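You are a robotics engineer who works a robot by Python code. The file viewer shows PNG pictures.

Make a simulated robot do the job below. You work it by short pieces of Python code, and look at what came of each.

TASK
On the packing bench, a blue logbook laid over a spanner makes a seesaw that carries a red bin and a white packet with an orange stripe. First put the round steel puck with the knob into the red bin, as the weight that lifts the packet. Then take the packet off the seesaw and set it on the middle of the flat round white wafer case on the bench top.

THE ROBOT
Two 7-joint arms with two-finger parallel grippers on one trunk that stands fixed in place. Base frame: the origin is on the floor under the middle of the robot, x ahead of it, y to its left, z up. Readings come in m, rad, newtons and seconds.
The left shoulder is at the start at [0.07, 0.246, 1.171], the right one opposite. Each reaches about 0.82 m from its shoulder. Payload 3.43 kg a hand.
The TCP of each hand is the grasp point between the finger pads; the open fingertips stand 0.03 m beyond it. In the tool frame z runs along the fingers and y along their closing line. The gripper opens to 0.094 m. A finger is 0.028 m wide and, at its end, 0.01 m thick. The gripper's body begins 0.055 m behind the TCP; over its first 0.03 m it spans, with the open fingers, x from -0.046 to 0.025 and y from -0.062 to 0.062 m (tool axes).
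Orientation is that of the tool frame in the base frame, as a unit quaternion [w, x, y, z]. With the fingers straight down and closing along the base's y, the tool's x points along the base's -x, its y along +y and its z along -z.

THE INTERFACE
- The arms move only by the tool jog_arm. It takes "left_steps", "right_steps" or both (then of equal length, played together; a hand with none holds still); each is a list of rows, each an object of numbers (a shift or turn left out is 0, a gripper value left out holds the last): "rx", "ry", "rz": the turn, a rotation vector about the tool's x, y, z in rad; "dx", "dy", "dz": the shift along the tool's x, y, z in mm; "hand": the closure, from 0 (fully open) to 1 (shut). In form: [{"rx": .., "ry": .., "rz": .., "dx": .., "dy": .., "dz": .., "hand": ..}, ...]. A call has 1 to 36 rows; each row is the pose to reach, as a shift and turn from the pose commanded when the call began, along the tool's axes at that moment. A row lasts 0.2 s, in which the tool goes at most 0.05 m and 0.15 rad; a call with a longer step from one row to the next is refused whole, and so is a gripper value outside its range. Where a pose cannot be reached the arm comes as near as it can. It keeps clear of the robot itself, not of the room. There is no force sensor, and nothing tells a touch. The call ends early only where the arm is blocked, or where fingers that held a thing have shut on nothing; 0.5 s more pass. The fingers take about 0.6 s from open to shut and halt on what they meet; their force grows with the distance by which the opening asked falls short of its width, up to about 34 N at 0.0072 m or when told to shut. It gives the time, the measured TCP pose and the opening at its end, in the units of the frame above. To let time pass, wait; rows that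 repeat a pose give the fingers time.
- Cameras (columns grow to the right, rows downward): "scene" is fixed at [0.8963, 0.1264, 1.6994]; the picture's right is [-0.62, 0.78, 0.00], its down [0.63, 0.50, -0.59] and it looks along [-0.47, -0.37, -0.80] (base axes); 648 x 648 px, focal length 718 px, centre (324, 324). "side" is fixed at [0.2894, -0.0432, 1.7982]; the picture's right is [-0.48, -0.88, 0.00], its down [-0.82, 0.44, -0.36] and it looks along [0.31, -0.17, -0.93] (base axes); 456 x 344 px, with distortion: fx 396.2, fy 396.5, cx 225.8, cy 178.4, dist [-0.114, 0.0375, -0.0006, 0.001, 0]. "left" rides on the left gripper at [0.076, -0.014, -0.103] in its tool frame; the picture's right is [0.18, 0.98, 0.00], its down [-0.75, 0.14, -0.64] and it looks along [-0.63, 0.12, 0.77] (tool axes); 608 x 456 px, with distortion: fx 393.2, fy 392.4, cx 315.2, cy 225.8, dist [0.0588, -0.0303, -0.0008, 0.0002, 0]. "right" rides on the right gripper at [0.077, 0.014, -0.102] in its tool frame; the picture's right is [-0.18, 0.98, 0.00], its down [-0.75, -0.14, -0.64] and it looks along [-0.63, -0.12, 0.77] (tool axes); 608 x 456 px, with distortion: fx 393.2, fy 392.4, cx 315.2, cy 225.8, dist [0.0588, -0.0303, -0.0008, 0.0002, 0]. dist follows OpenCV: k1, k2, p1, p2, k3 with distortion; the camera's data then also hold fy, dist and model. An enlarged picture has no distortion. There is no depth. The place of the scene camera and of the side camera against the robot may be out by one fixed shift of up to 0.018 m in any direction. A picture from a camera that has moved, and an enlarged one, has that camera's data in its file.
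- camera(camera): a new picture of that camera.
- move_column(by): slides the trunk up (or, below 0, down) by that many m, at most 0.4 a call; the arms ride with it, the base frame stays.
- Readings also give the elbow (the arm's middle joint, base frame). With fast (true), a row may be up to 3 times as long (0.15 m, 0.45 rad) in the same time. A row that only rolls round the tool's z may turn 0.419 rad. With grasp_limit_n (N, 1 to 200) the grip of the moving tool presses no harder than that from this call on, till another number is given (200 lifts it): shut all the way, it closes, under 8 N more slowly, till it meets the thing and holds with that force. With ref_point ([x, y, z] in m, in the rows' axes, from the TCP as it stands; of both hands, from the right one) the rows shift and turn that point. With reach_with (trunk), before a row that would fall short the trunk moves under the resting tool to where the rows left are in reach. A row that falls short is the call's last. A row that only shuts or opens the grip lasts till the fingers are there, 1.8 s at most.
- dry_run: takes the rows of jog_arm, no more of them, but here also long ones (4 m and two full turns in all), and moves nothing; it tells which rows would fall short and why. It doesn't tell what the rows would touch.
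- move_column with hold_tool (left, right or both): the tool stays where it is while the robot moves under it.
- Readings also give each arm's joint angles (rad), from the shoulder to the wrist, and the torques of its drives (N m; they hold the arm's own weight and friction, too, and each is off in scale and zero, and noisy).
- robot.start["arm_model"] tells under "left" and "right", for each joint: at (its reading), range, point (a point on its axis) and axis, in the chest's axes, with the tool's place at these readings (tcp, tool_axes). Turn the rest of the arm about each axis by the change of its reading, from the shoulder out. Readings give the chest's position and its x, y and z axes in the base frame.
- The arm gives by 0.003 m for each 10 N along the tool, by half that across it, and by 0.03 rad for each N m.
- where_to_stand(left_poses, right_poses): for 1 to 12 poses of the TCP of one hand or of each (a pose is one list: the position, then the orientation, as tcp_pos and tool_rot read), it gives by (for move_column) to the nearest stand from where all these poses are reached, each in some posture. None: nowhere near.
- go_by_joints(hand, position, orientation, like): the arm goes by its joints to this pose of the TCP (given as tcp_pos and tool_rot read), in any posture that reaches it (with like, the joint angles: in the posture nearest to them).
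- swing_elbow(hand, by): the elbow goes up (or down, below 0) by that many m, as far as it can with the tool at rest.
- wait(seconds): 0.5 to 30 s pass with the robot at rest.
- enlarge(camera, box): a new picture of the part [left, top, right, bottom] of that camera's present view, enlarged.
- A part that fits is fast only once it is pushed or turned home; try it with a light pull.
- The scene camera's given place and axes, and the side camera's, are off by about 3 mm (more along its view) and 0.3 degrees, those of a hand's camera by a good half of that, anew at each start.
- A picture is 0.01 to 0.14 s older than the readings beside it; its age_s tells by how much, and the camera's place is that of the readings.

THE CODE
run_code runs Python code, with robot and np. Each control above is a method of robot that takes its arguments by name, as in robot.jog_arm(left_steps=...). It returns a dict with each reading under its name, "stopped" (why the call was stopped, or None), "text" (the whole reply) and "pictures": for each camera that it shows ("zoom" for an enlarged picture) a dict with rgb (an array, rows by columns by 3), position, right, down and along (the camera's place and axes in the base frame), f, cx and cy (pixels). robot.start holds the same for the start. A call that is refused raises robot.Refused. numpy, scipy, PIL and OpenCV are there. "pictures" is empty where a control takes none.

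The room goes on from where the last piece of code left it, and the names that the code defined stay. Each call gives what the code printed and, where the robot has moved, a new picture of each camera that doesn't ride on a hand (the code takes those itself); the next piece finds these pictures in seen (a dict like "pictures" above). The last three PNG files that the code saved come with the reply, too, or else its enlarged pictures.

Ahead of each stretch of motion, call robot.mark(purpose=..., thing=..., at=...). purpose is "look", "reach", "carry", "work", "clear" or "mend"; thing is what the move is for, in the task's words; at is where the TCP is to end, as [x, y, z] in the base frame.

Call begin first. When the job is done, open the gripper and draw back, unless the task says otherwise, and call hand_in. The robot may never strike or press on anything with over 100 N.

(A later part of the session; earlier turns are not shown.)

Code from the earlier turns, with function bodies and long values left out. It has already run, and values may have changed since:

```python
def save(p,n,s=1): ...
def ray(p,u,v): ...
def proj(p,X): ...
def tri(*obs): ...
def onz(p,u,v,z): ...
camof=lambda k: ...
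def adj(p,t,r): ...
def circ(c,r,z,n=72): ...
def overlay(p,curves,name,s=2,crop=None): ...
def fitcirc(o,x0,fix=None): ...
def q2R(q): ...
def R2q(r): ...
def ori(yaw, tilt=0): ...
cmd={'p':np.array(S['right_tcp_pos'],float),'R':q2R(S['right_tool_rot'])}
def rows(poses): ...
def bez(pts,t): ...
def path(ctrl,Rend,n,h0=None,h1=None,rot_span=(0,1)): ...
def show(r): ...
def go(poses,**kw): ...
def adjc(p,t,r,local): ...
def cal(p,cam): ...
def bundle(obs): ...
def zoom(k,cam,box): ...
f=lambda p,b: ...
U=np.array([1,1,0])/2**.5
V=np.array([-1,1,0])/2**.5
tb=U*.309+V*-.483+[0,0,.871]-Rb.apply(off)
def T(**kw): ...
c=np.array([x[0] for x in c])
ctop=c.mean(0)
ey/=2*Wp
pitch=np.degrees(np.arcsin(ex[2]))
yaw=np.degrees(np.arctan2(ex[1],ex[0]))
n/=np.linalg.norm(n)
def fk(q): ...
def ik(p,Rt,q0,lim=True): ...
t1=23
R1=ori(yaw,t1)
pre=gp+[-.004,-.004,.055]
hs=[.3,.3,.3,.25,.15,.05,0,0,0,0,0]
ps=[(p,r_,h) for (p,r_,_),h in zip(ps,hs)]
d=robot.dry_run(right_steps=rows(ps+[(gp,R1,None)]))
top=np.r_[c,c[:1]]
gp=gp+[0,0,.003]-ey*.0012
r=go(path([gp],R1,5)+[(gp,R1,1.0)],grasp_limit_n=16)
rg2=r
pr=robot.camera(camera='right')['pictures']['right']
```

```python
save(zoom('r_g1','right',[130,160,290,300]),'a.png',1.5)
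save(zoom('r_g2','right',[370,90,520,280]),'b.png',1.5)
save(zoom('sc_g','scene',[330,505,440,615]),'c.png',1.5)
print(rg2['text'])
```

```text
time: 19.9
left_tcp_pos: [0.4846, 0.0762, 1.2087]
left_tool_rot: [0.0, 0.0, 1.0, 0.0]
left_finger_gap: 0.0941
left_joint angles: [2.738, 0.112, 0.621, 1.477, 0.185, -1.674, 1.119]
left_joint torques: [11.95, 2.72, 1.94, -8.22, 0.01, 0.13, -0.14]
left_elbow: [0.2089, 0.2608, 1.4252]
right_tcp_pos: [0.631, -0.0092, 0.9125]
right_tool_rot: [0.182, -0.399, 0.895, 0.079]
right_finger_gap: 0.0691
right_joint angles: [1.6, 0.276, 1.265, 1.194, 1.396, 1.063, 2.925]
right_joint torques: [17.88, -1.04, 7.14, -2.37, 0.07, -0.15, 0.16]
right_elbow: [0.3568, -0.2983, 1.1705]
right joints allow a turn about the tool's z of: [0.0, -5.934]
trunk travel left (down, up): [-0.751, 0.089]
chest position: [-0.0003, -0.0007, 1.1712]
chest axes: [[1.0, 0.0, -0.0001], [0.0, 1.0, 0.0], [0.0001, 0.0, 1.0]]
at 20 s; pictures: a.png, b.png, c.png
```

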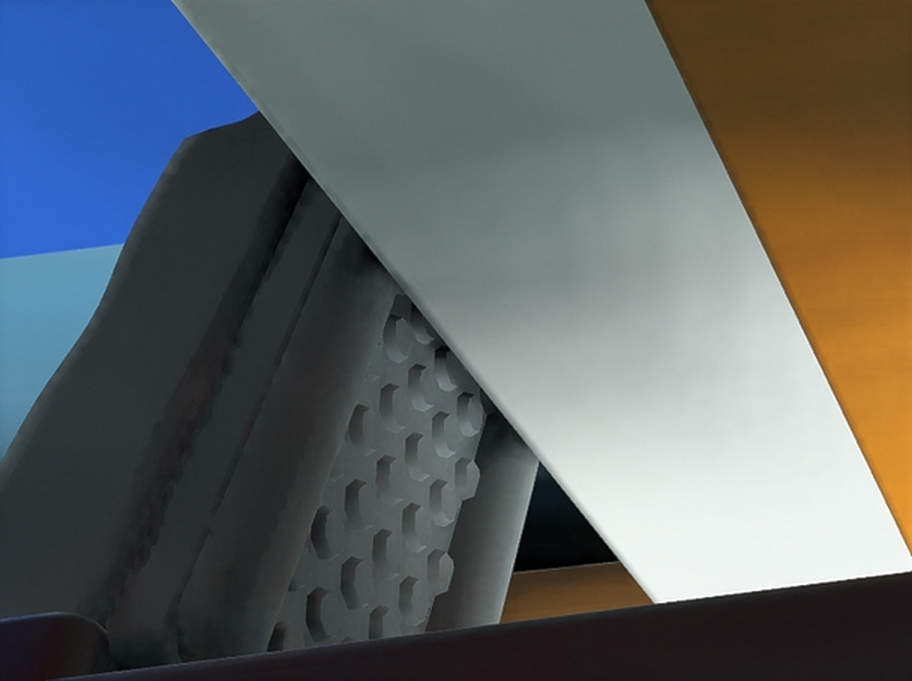

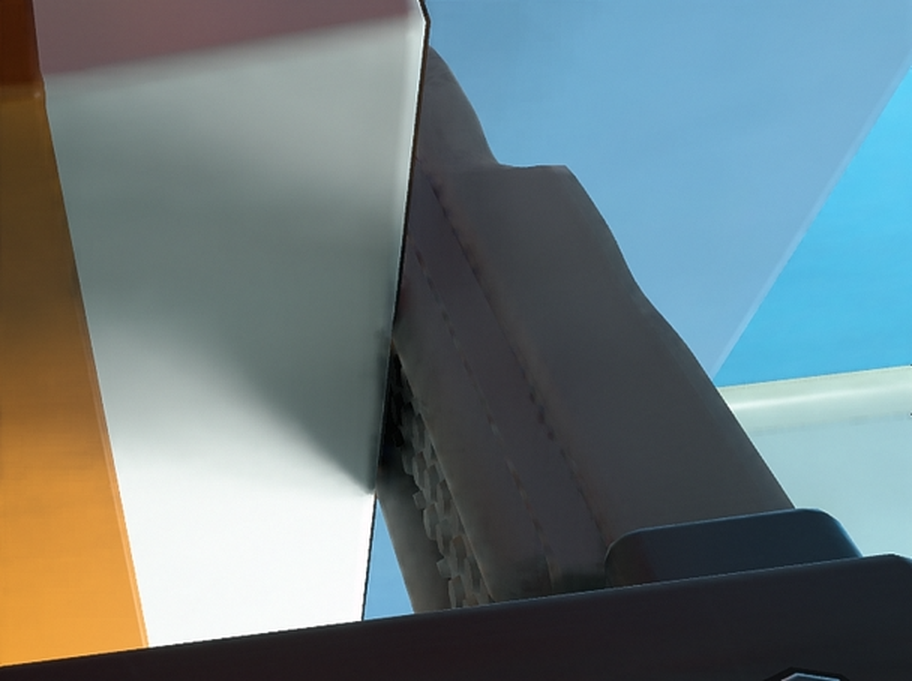

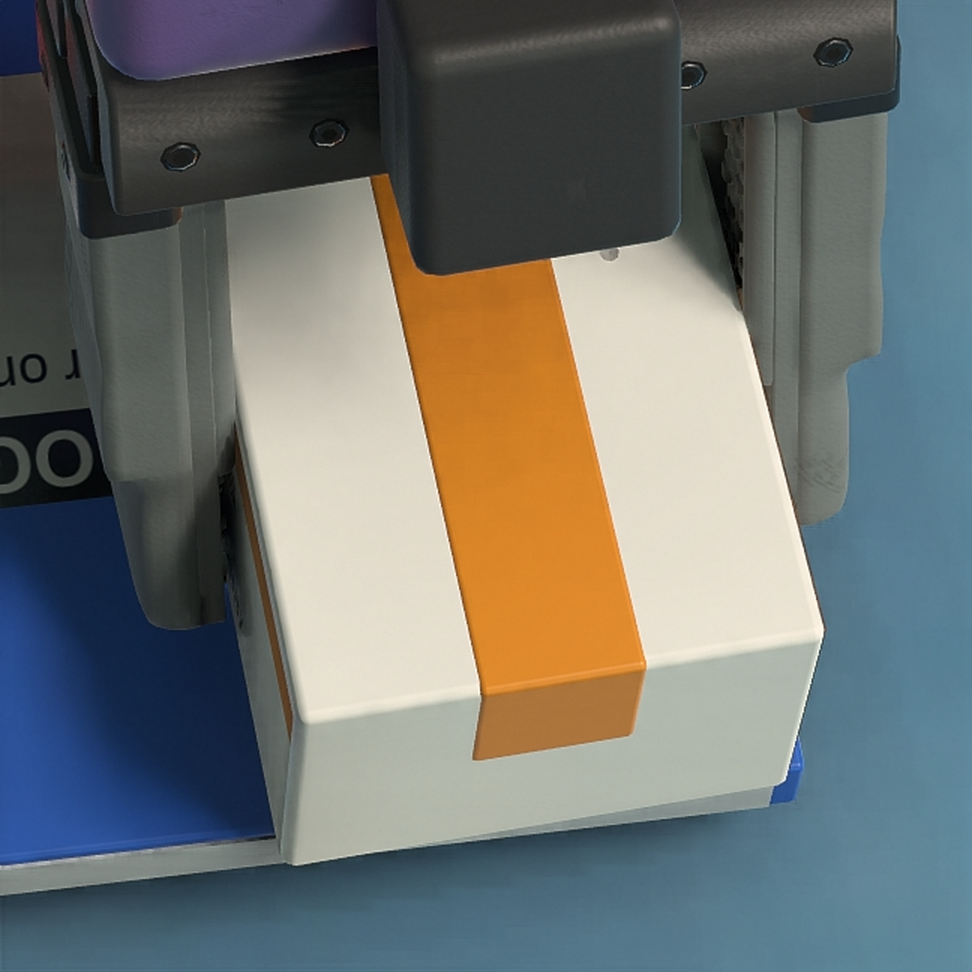

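```python
Rm=q2R(rg2['right_tool_rot']); pm=np.array(rg2['right_tcp_pos'])
H=.0507
offp=Rm.inv().apply(ctop-n*H-pm); offp[1]=0; print(offp)
topT=Rm.inv().apply(top-pm); botT=Rm.inv().apply(top-n*H-pm)
R2=ori(21,t1-pitch); print('up after',R2.apply(Rm.inv().apply(n)))
wc=np.array([.7349,-.2998,.860])
pp=wc-R2.apply(offp); abv=pp+[0,0,.025]
ps=path([gp+[0,0,.12],[.69,-.10,1.035],abv+[-.005,0,.10],abv],R2,16,rot_span=(.15,.85))
ok=True
for p,r_,h in ps:
    B=p+r_.apply(botT); near=(B@U).min()<.385 and (B@V).max()>-.58
    print(p.round(3),'umin',(B@U).min().round(3),'vmax',(B@V).max().round(3),'zmin',B[:,2].min().round(3),near)
    if near and B[:,2].min()<.942: ok=False
d=robot.dry_run(right_steps=rows(ps+[(pp,R2,None)])); print(d['text'],ok)
if ok and 'every row' in d['text']:
    robot.mark(purpose='carry',thing='white packet with an orange stripe',at=pp.tolist())
    r=go(ps)
    Rn=q2R(r['right_tool_rot']); pn=np.array(r['right_tcp_pos'])
    cur=[pn+Rn.apply(topT),pn+Rn.apply(botT),circ(wc,.0589,.859),[wc]]
    pr=robot.camera(camera='right')['pictures']['right']
    overlay(cal(pr,'right'),cur,'r1.png')
    overlay(zoom('sc_w','scene',[55,370,235,550]),cur,'a.png',2)
    overlay(zoom('si_w','side',[180,85,275,165]),cur,'b.png',2)
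```

```text
[0.0105 0.     0.041 ]
up after [-0.0012 -0.0021  1.    ]
[ 0.632 -0.01   0.92 ] umin 0.397 vmax -0.419 zmin 0.874 False
[ 0.632 -0.011  0.933] umin 0.397 vmax -0.42 zmin 0.888 False
[ 0.635 -0.015  0.953] umin 0.396 vmax -0.425 zmin 0.907 False
[ 0.64  -0.026  0.975] umin 0.392 vmax -0.436 zmin 0.93 False
[ 0.65  -0.046  0.996] umin 0.386 vmax -0.459 zmin 0.95 False
[ 0.662 -0.074  1.009] umin 0.372 vmax -0.485 zmin 0.965 True
[ 0.674 -0.108  1.016] umin 0.355 vmax -0.515 zmin 0.972 True
[ 0.686 -0.143  1.018] umin 0.337 vmax -0.547 zmin 0.974 True
[ 0.698 -0.179  1.015] umin 0.318 vmax -0.578 zmin 0.971 True
[ 0.707 -0.214  1.008] umin 0.299 vmax -0.607 zmin 0.964 False
[ 0.716 -0.245  0.997] umin 0.282 vmax -0.633 zmin 0.954 False
[ 0.722 -0.27   0.982] umin 0.267 vmax -0.655 zmin 0.939 False
[ 0.727 -0.288  0.965] umin 0.258 vmax -0.671 zmin 0.922 False
[ 0.73  -0.298  0.948] umin 0.253 vmax -0.679 zmin 0.905 False
[ 0.731 -0.301  0.934] umin 0.252 vmax -0.682 zmin 0.892 False
[ 0.732 -0.301  0.927] umin 0.252 vmax -0.683 zmin 0.884 False
every row is in reach True
stopped None t 23.7 tcp [0.7328, -0.2995, 0.9258] [0.163, -0.18, 0.97, 0.029] gap 0.0691 
 q [1.56, 0.447, 1.274, 0.63, 1.539, 1.25, 2.562] tau [20.31, -1.34, 4.89, -3.31, 0.25, -0.03, 0.12] elbow [0.3402, -0.3457, 1.162] chest [-0.0, -0.001, 1.1712]
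 err mm [ 1.2  1.6 -1.4] rot deg [-0.15  0.01  0.  ]
at 24 s; pictures: scene, side, r1.png, a.png, b.png
```

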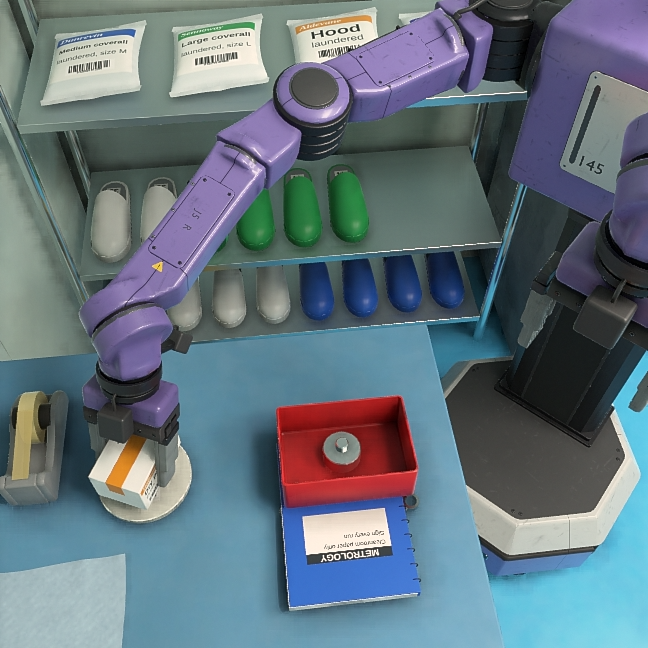

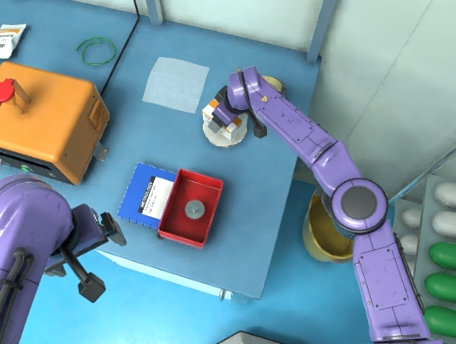

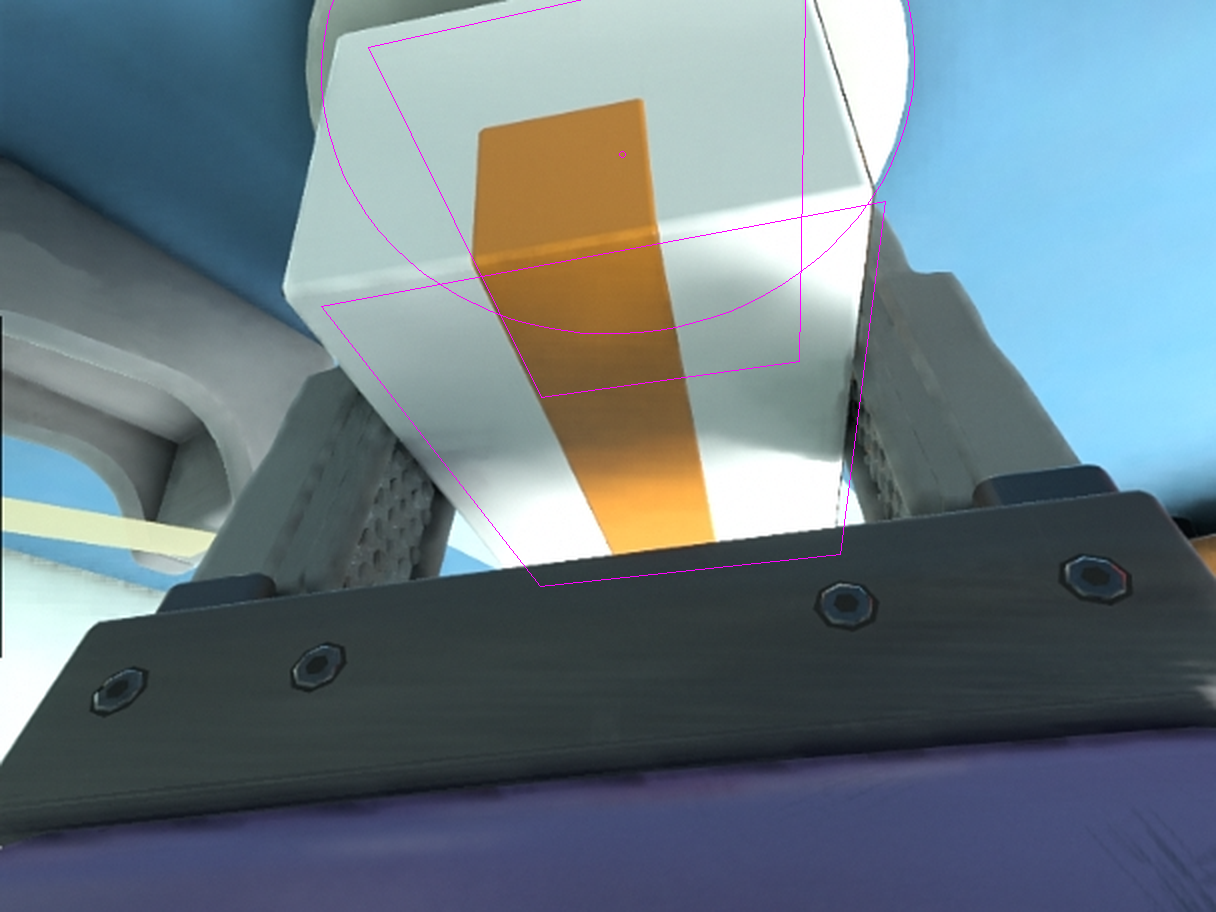

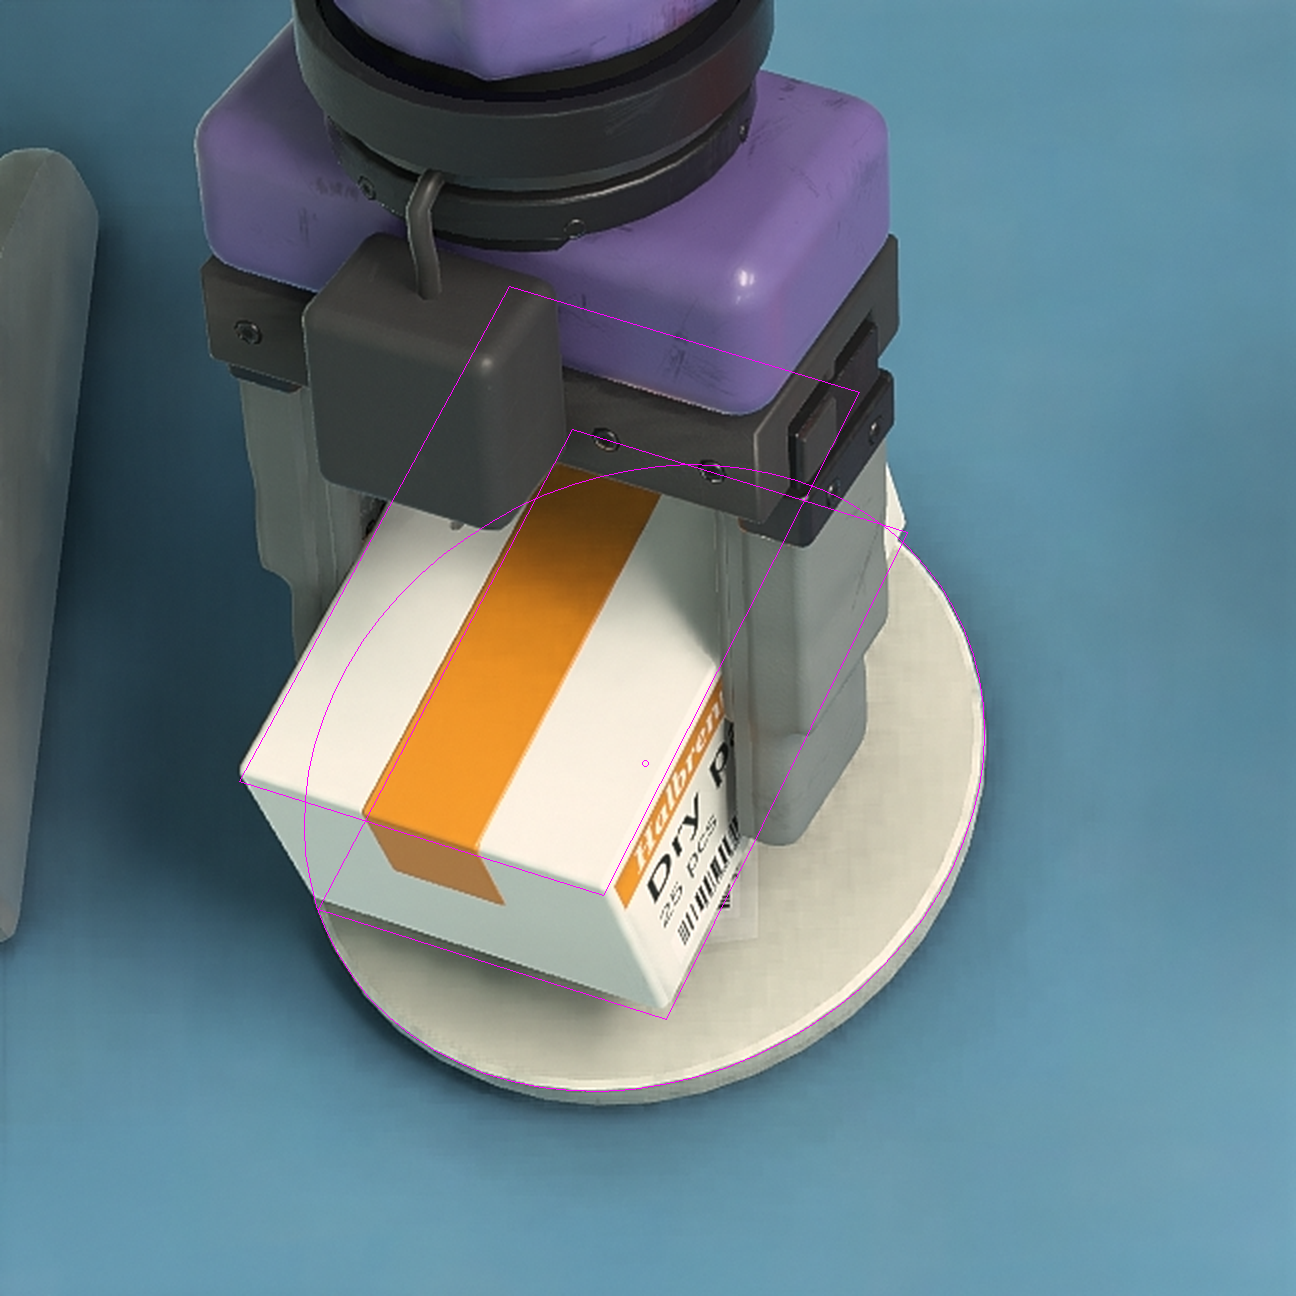

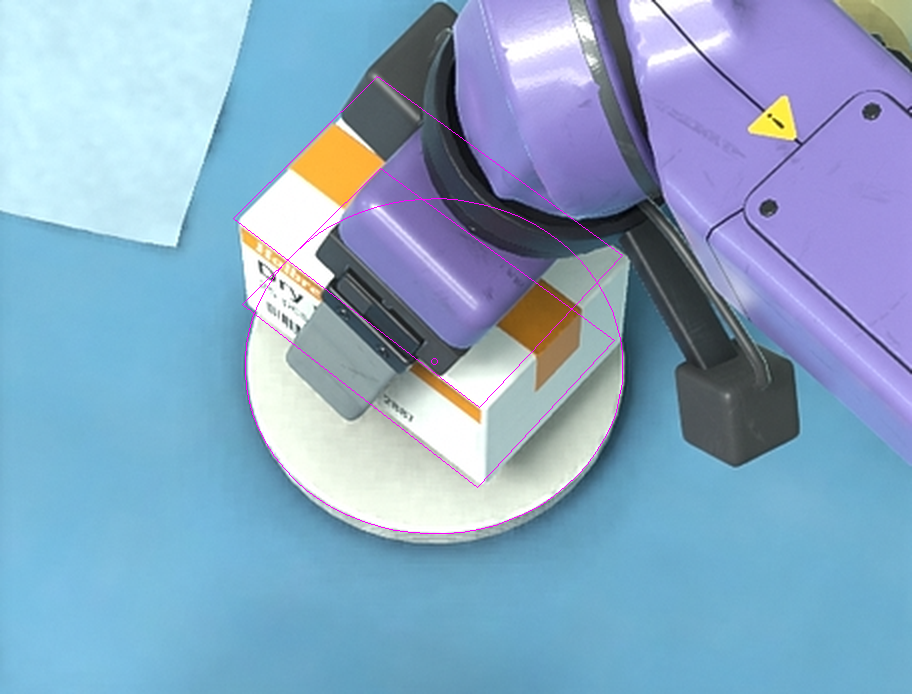

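```python
robot.mark(purpose='carry',thing='white packet with an orange stripe',at=pp.tolist())
r=go(path([pp],R2,5))
Rn=q2R(r['right_tool_rot']); pn=np.array(r['right_tcp_pos'])
print(pn+Rn.apply(botT[:4]))
pr=robot.camera(camera='right')['pictures']['right']; save(pr,'r1.png',2)
save(zoom('sc_w2','scene',[75,410,215,550]),'a.png',1.5)
```

```text
stopped None t 25.0 tcp [0.7328, -0.3003, 0.9032] [0.163, -0.18, 0.97, 0.03] gap 0.0691 
 q [1.513, 0.424, 1.285, 0.583, 1.552, 1.216, 2.548] tau [20.17, -1.03, 4.61, -3.24, 0.21, -0.19, 0.14] elbow [0.3446, -0.3391, 1.1484] chest [0.0001, -0.0009, 1.1712]
 err mm [1.2 0.8 1. ] rot deg [-0.04  0.03  0.02]
[[ 0.7038 -0.346   0.8615]
 [ 0.6805 -0.2857  0.8605]
 [ 0.7684 -0.2521  0.8617]
 [ 0.7915 -0.3122  0.8605]]
at 25 s; pictures: scene, side, r1.png, a.png
```

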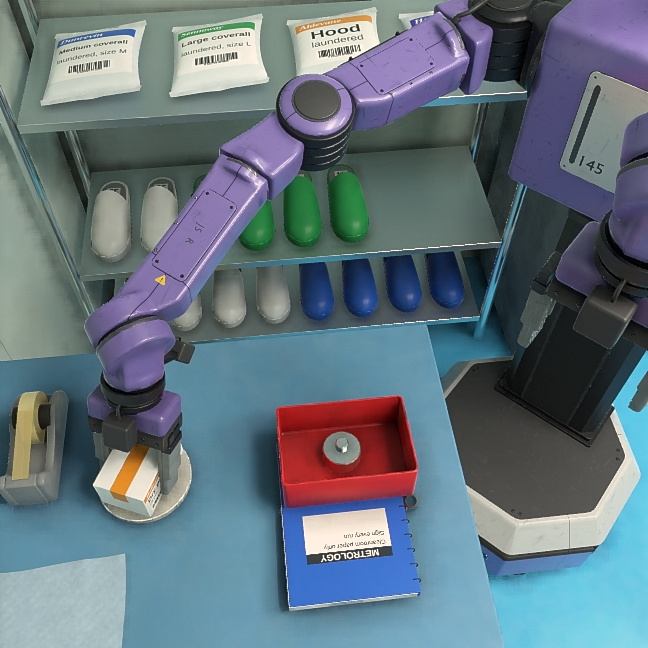

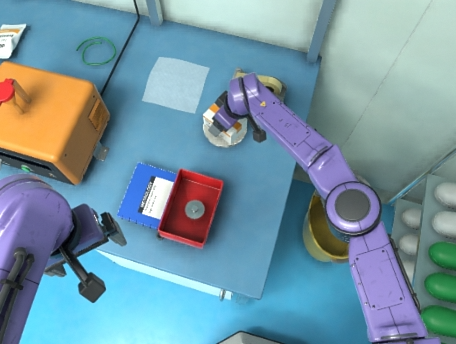

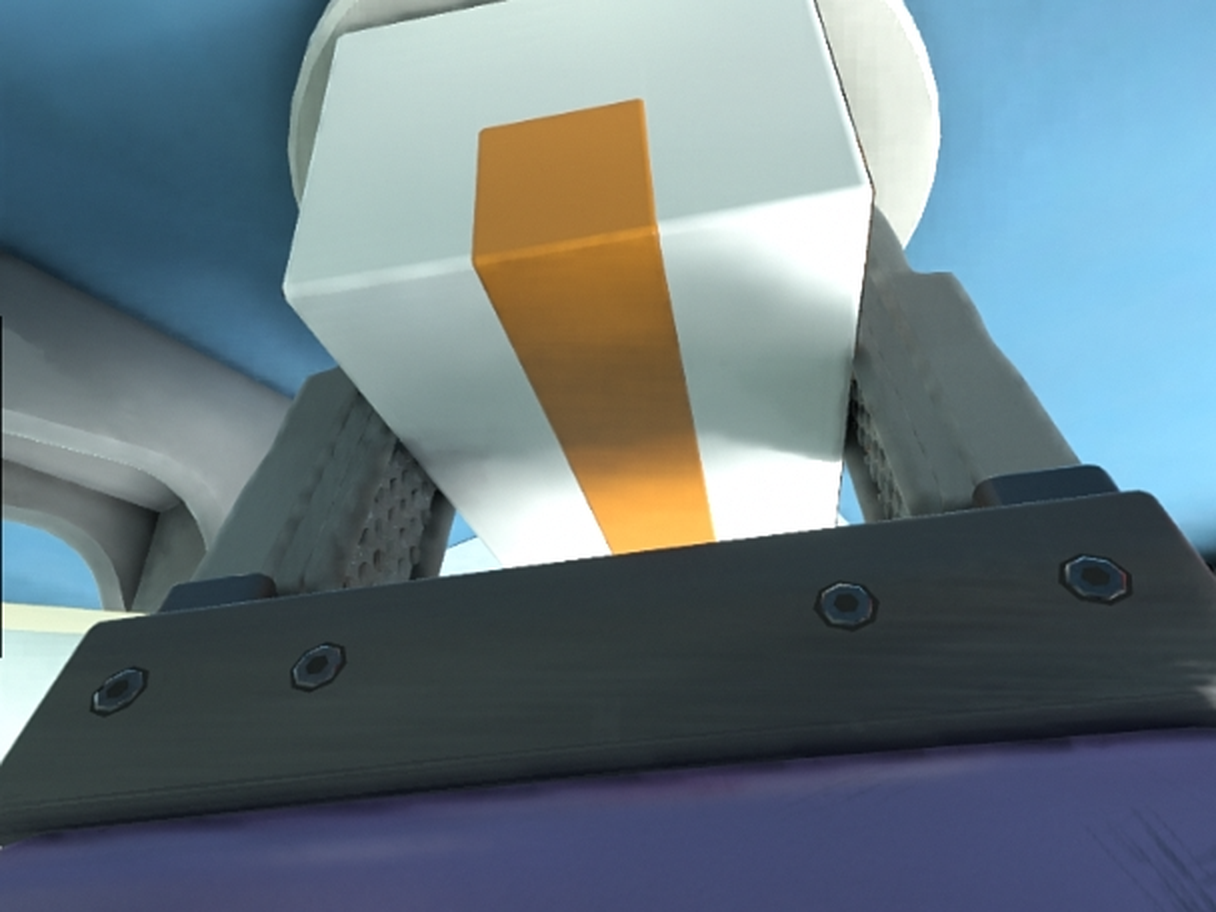

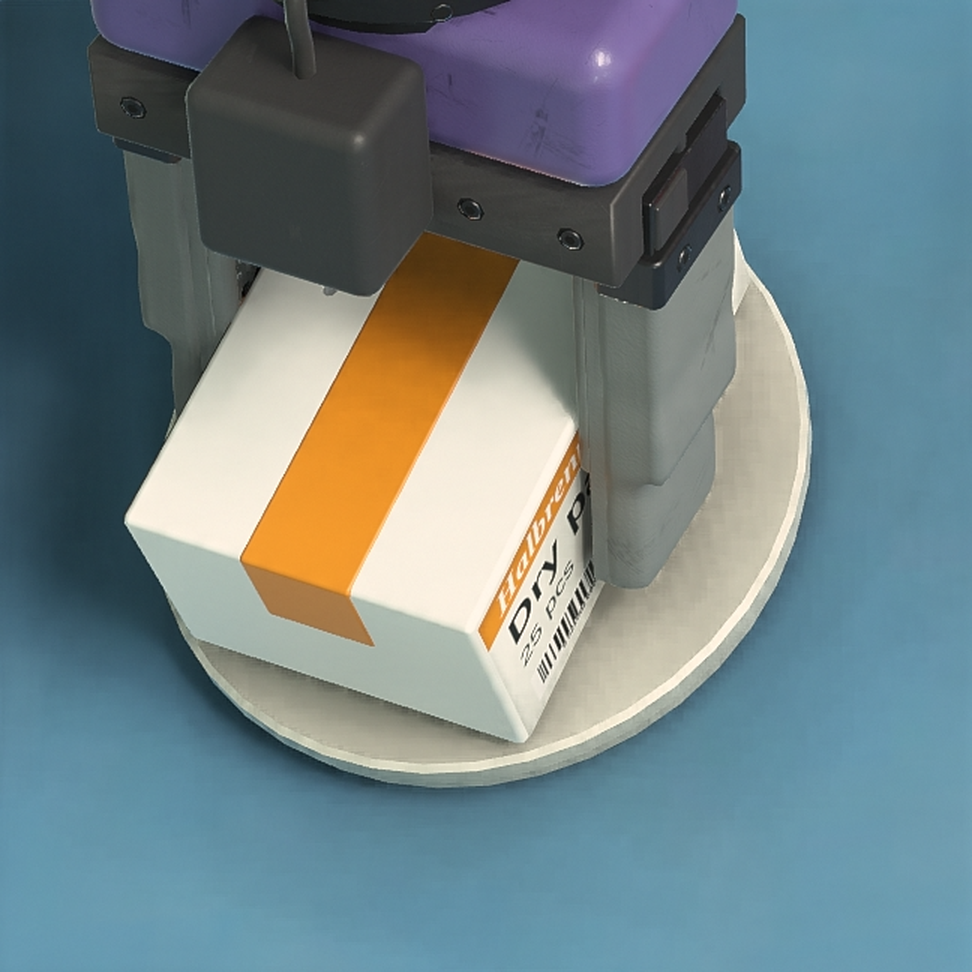

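```python
ps_=pp+[0,0,-.0015]
hd=np.array([np.cos(np.radians(21)),np.sin(np.radians(21)),0])
end=ps_-hd*.11+[0,0,.15]
keep=dict(cmd); cmd['p']=ps_
back=path([ps_-hd*.015+[0,0,.08],end],R2,8); cmd.update(keep)
ps=[(ps_,R2,None),(ps_,R2,0.0)]+back
d=robot.dry_run(right_steps=rows(ps)); print(d['text'])
if 'every row' in d['text']:
    robot.mark(purpose='clear',thing='white packet with an orange stripe',at=end.tolist())
    r=go(ps)
    overlay(zoom('sc_f','scene',[65,400,215,550]),[circ(wc,.0589,.859)],'a.png',2)
    overlay(zoom('si_f','side',[180,85,275,165]),[circ(wc,.0589,.859)],'b.png',2)
    save(zoom('sc_f2','scene',[230,380,470,620]),'c.png')
```

```text
every row is in reach
stopped None t 27.6 tcp [0.6295, -0.341, 1.0505] [0.164, -0.18, 0.969, 0.029] gap 0.0941 
 q [1.955, 0.944, 1.185, 1.391, 1.375, 1.431, 2.766] tau [15.64, -3.6, 7.75, -2.72, 0.17, -0.03, 0.14] elbow [0.2516, -0.4664, 1.2329] chest [-0.0003, -0.0009, 1.1711]
 err mm [ 0.6 -0.5 -0.2] rot deg [-0.13 -0.12  0.02]
at 28 s; pictures: scene, side, a.png, b.png, c.png
```

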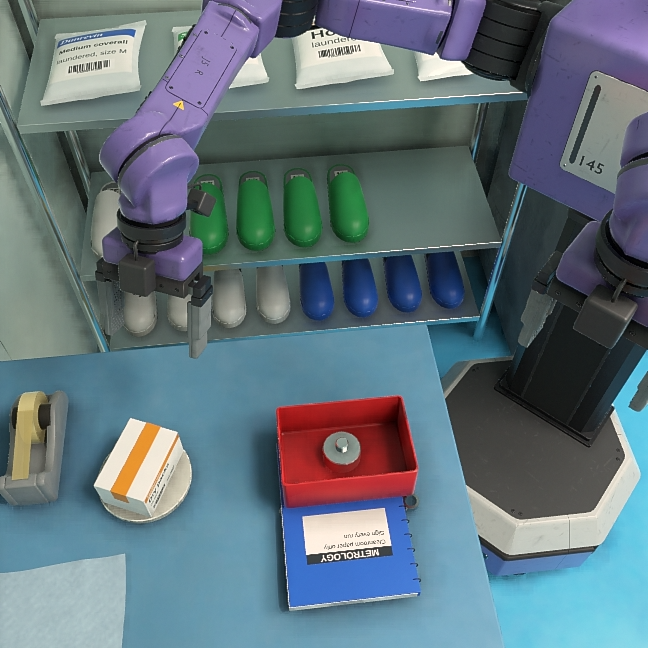

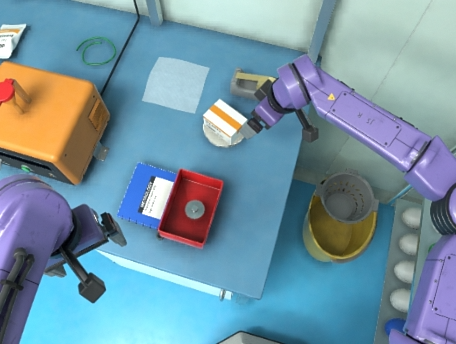

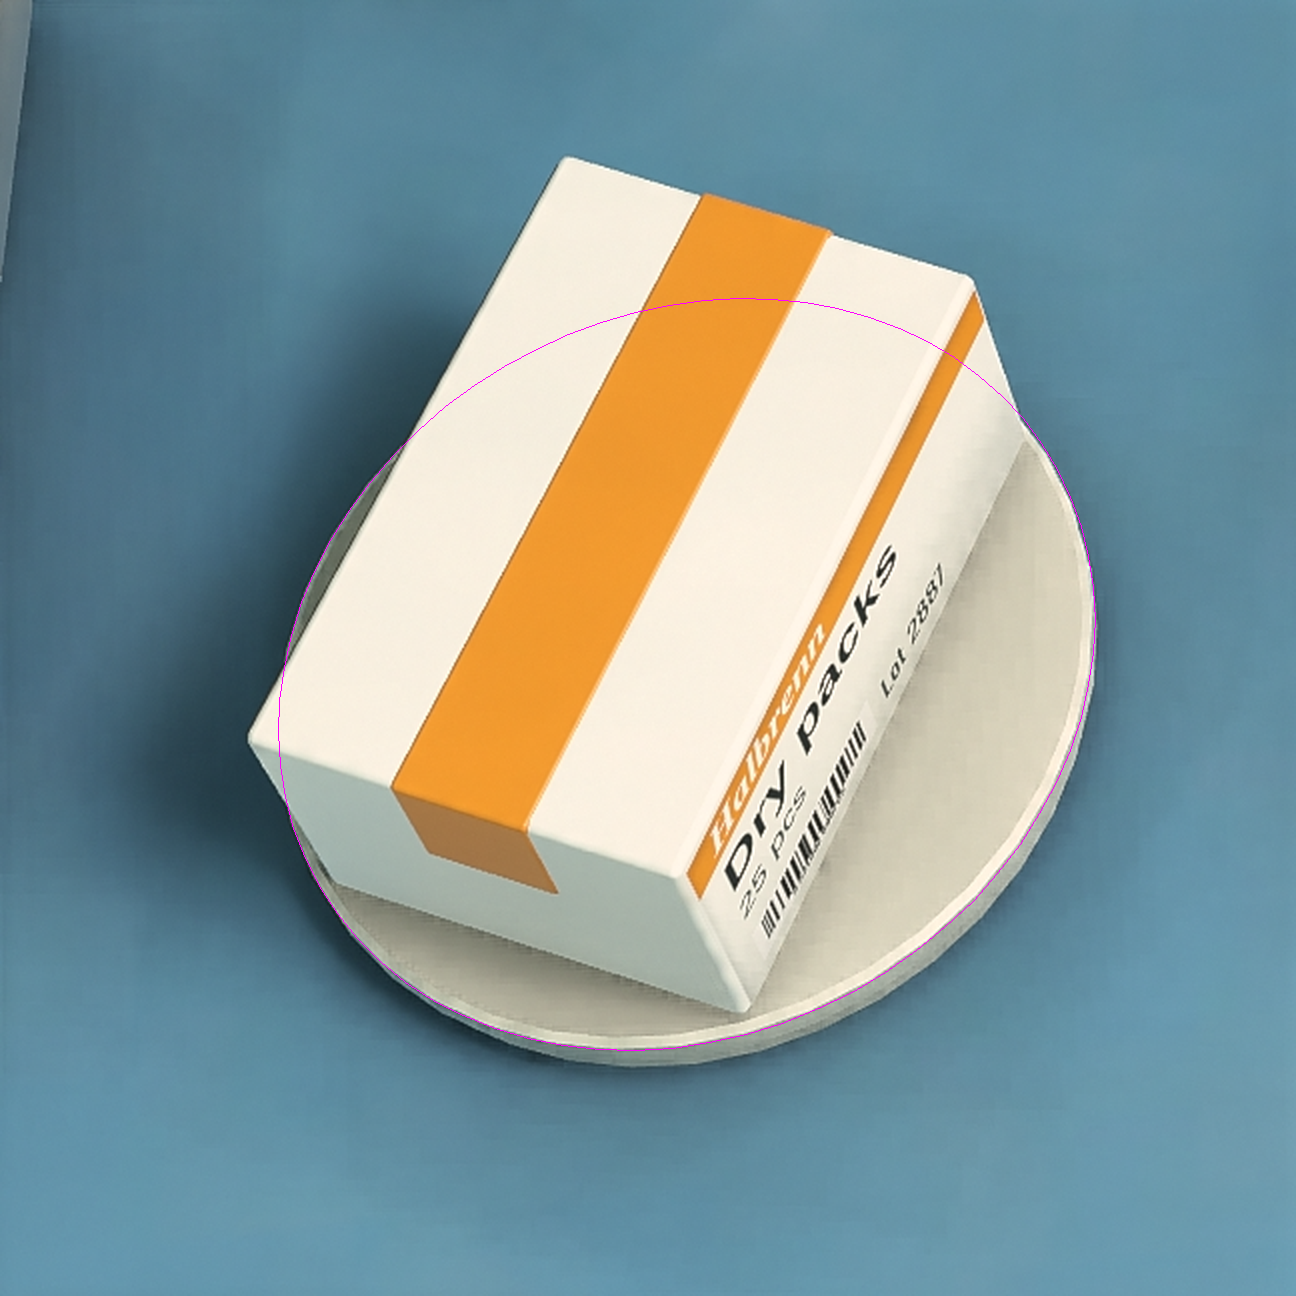

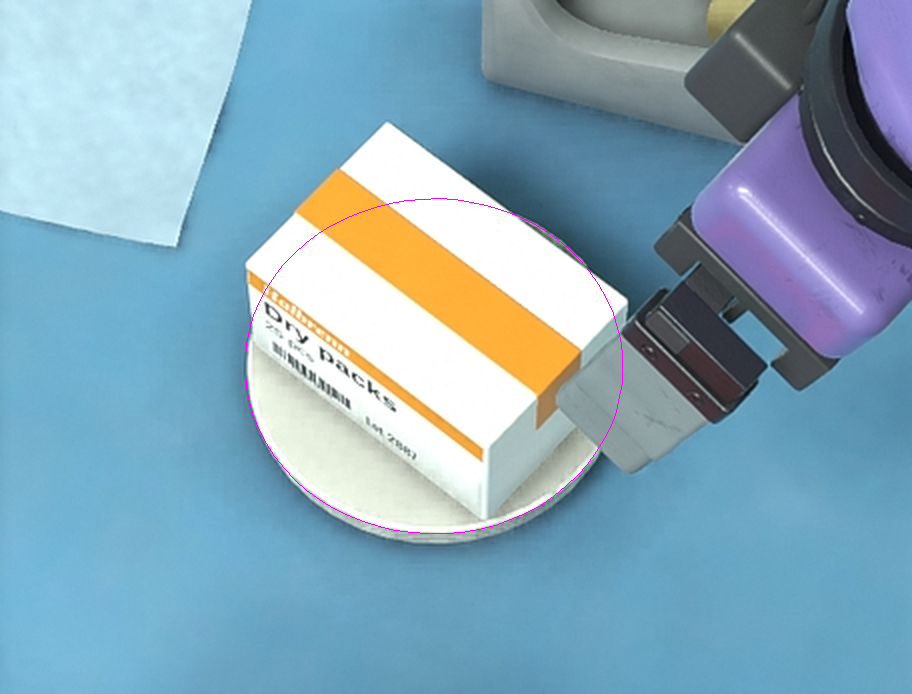

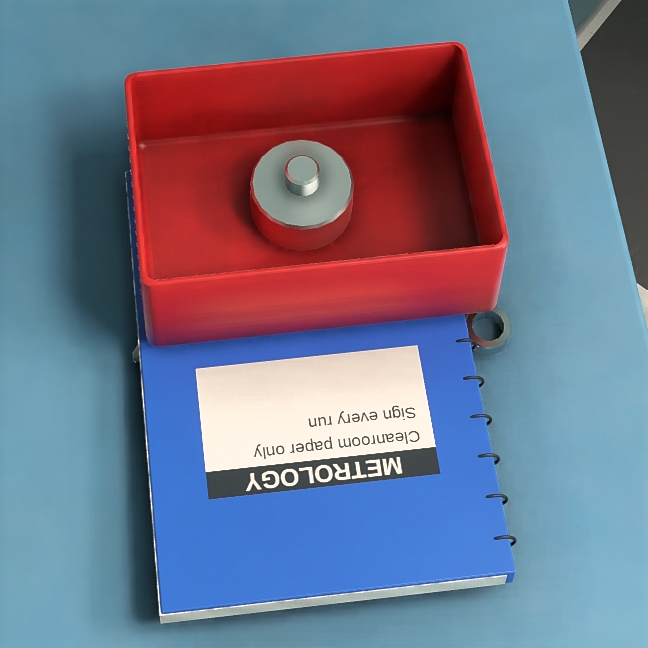

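```python
cf=[T(sc_f=(565,155),si_f=(628,301)),T(sc_f=(972,278),si_f=(486,447)),T(sc_f=(680,879),si_f=(246,263)),T(sc_f=(247,740),si_f=(387,122))]
for x in cf: print(x)
m=np.mean([x[0] for x in cf],0); print(m,'off centre mm',(m-wc)[:2]*1000)
```

```text
(array([ 0.7017, -0.3472,  0.9095]), [0.1, 0.1])
(array([ 0.679 , -0.2866,  0.9103]), [0.1, 0.1])
(array([ 0.767 , -0.2529,  0.9095]), [0.5, 0.5])
(array([ 0.7902, -0.3133,  0.9095]), [0.2, 0.2])
[ 0.7345 -0.3     0.9097] off centre mm [-0.4373 -0.2257]
at 28 s; pictures: none, as the robot has not moved
```

Request:
hand_in()

```text
Handed in.
```

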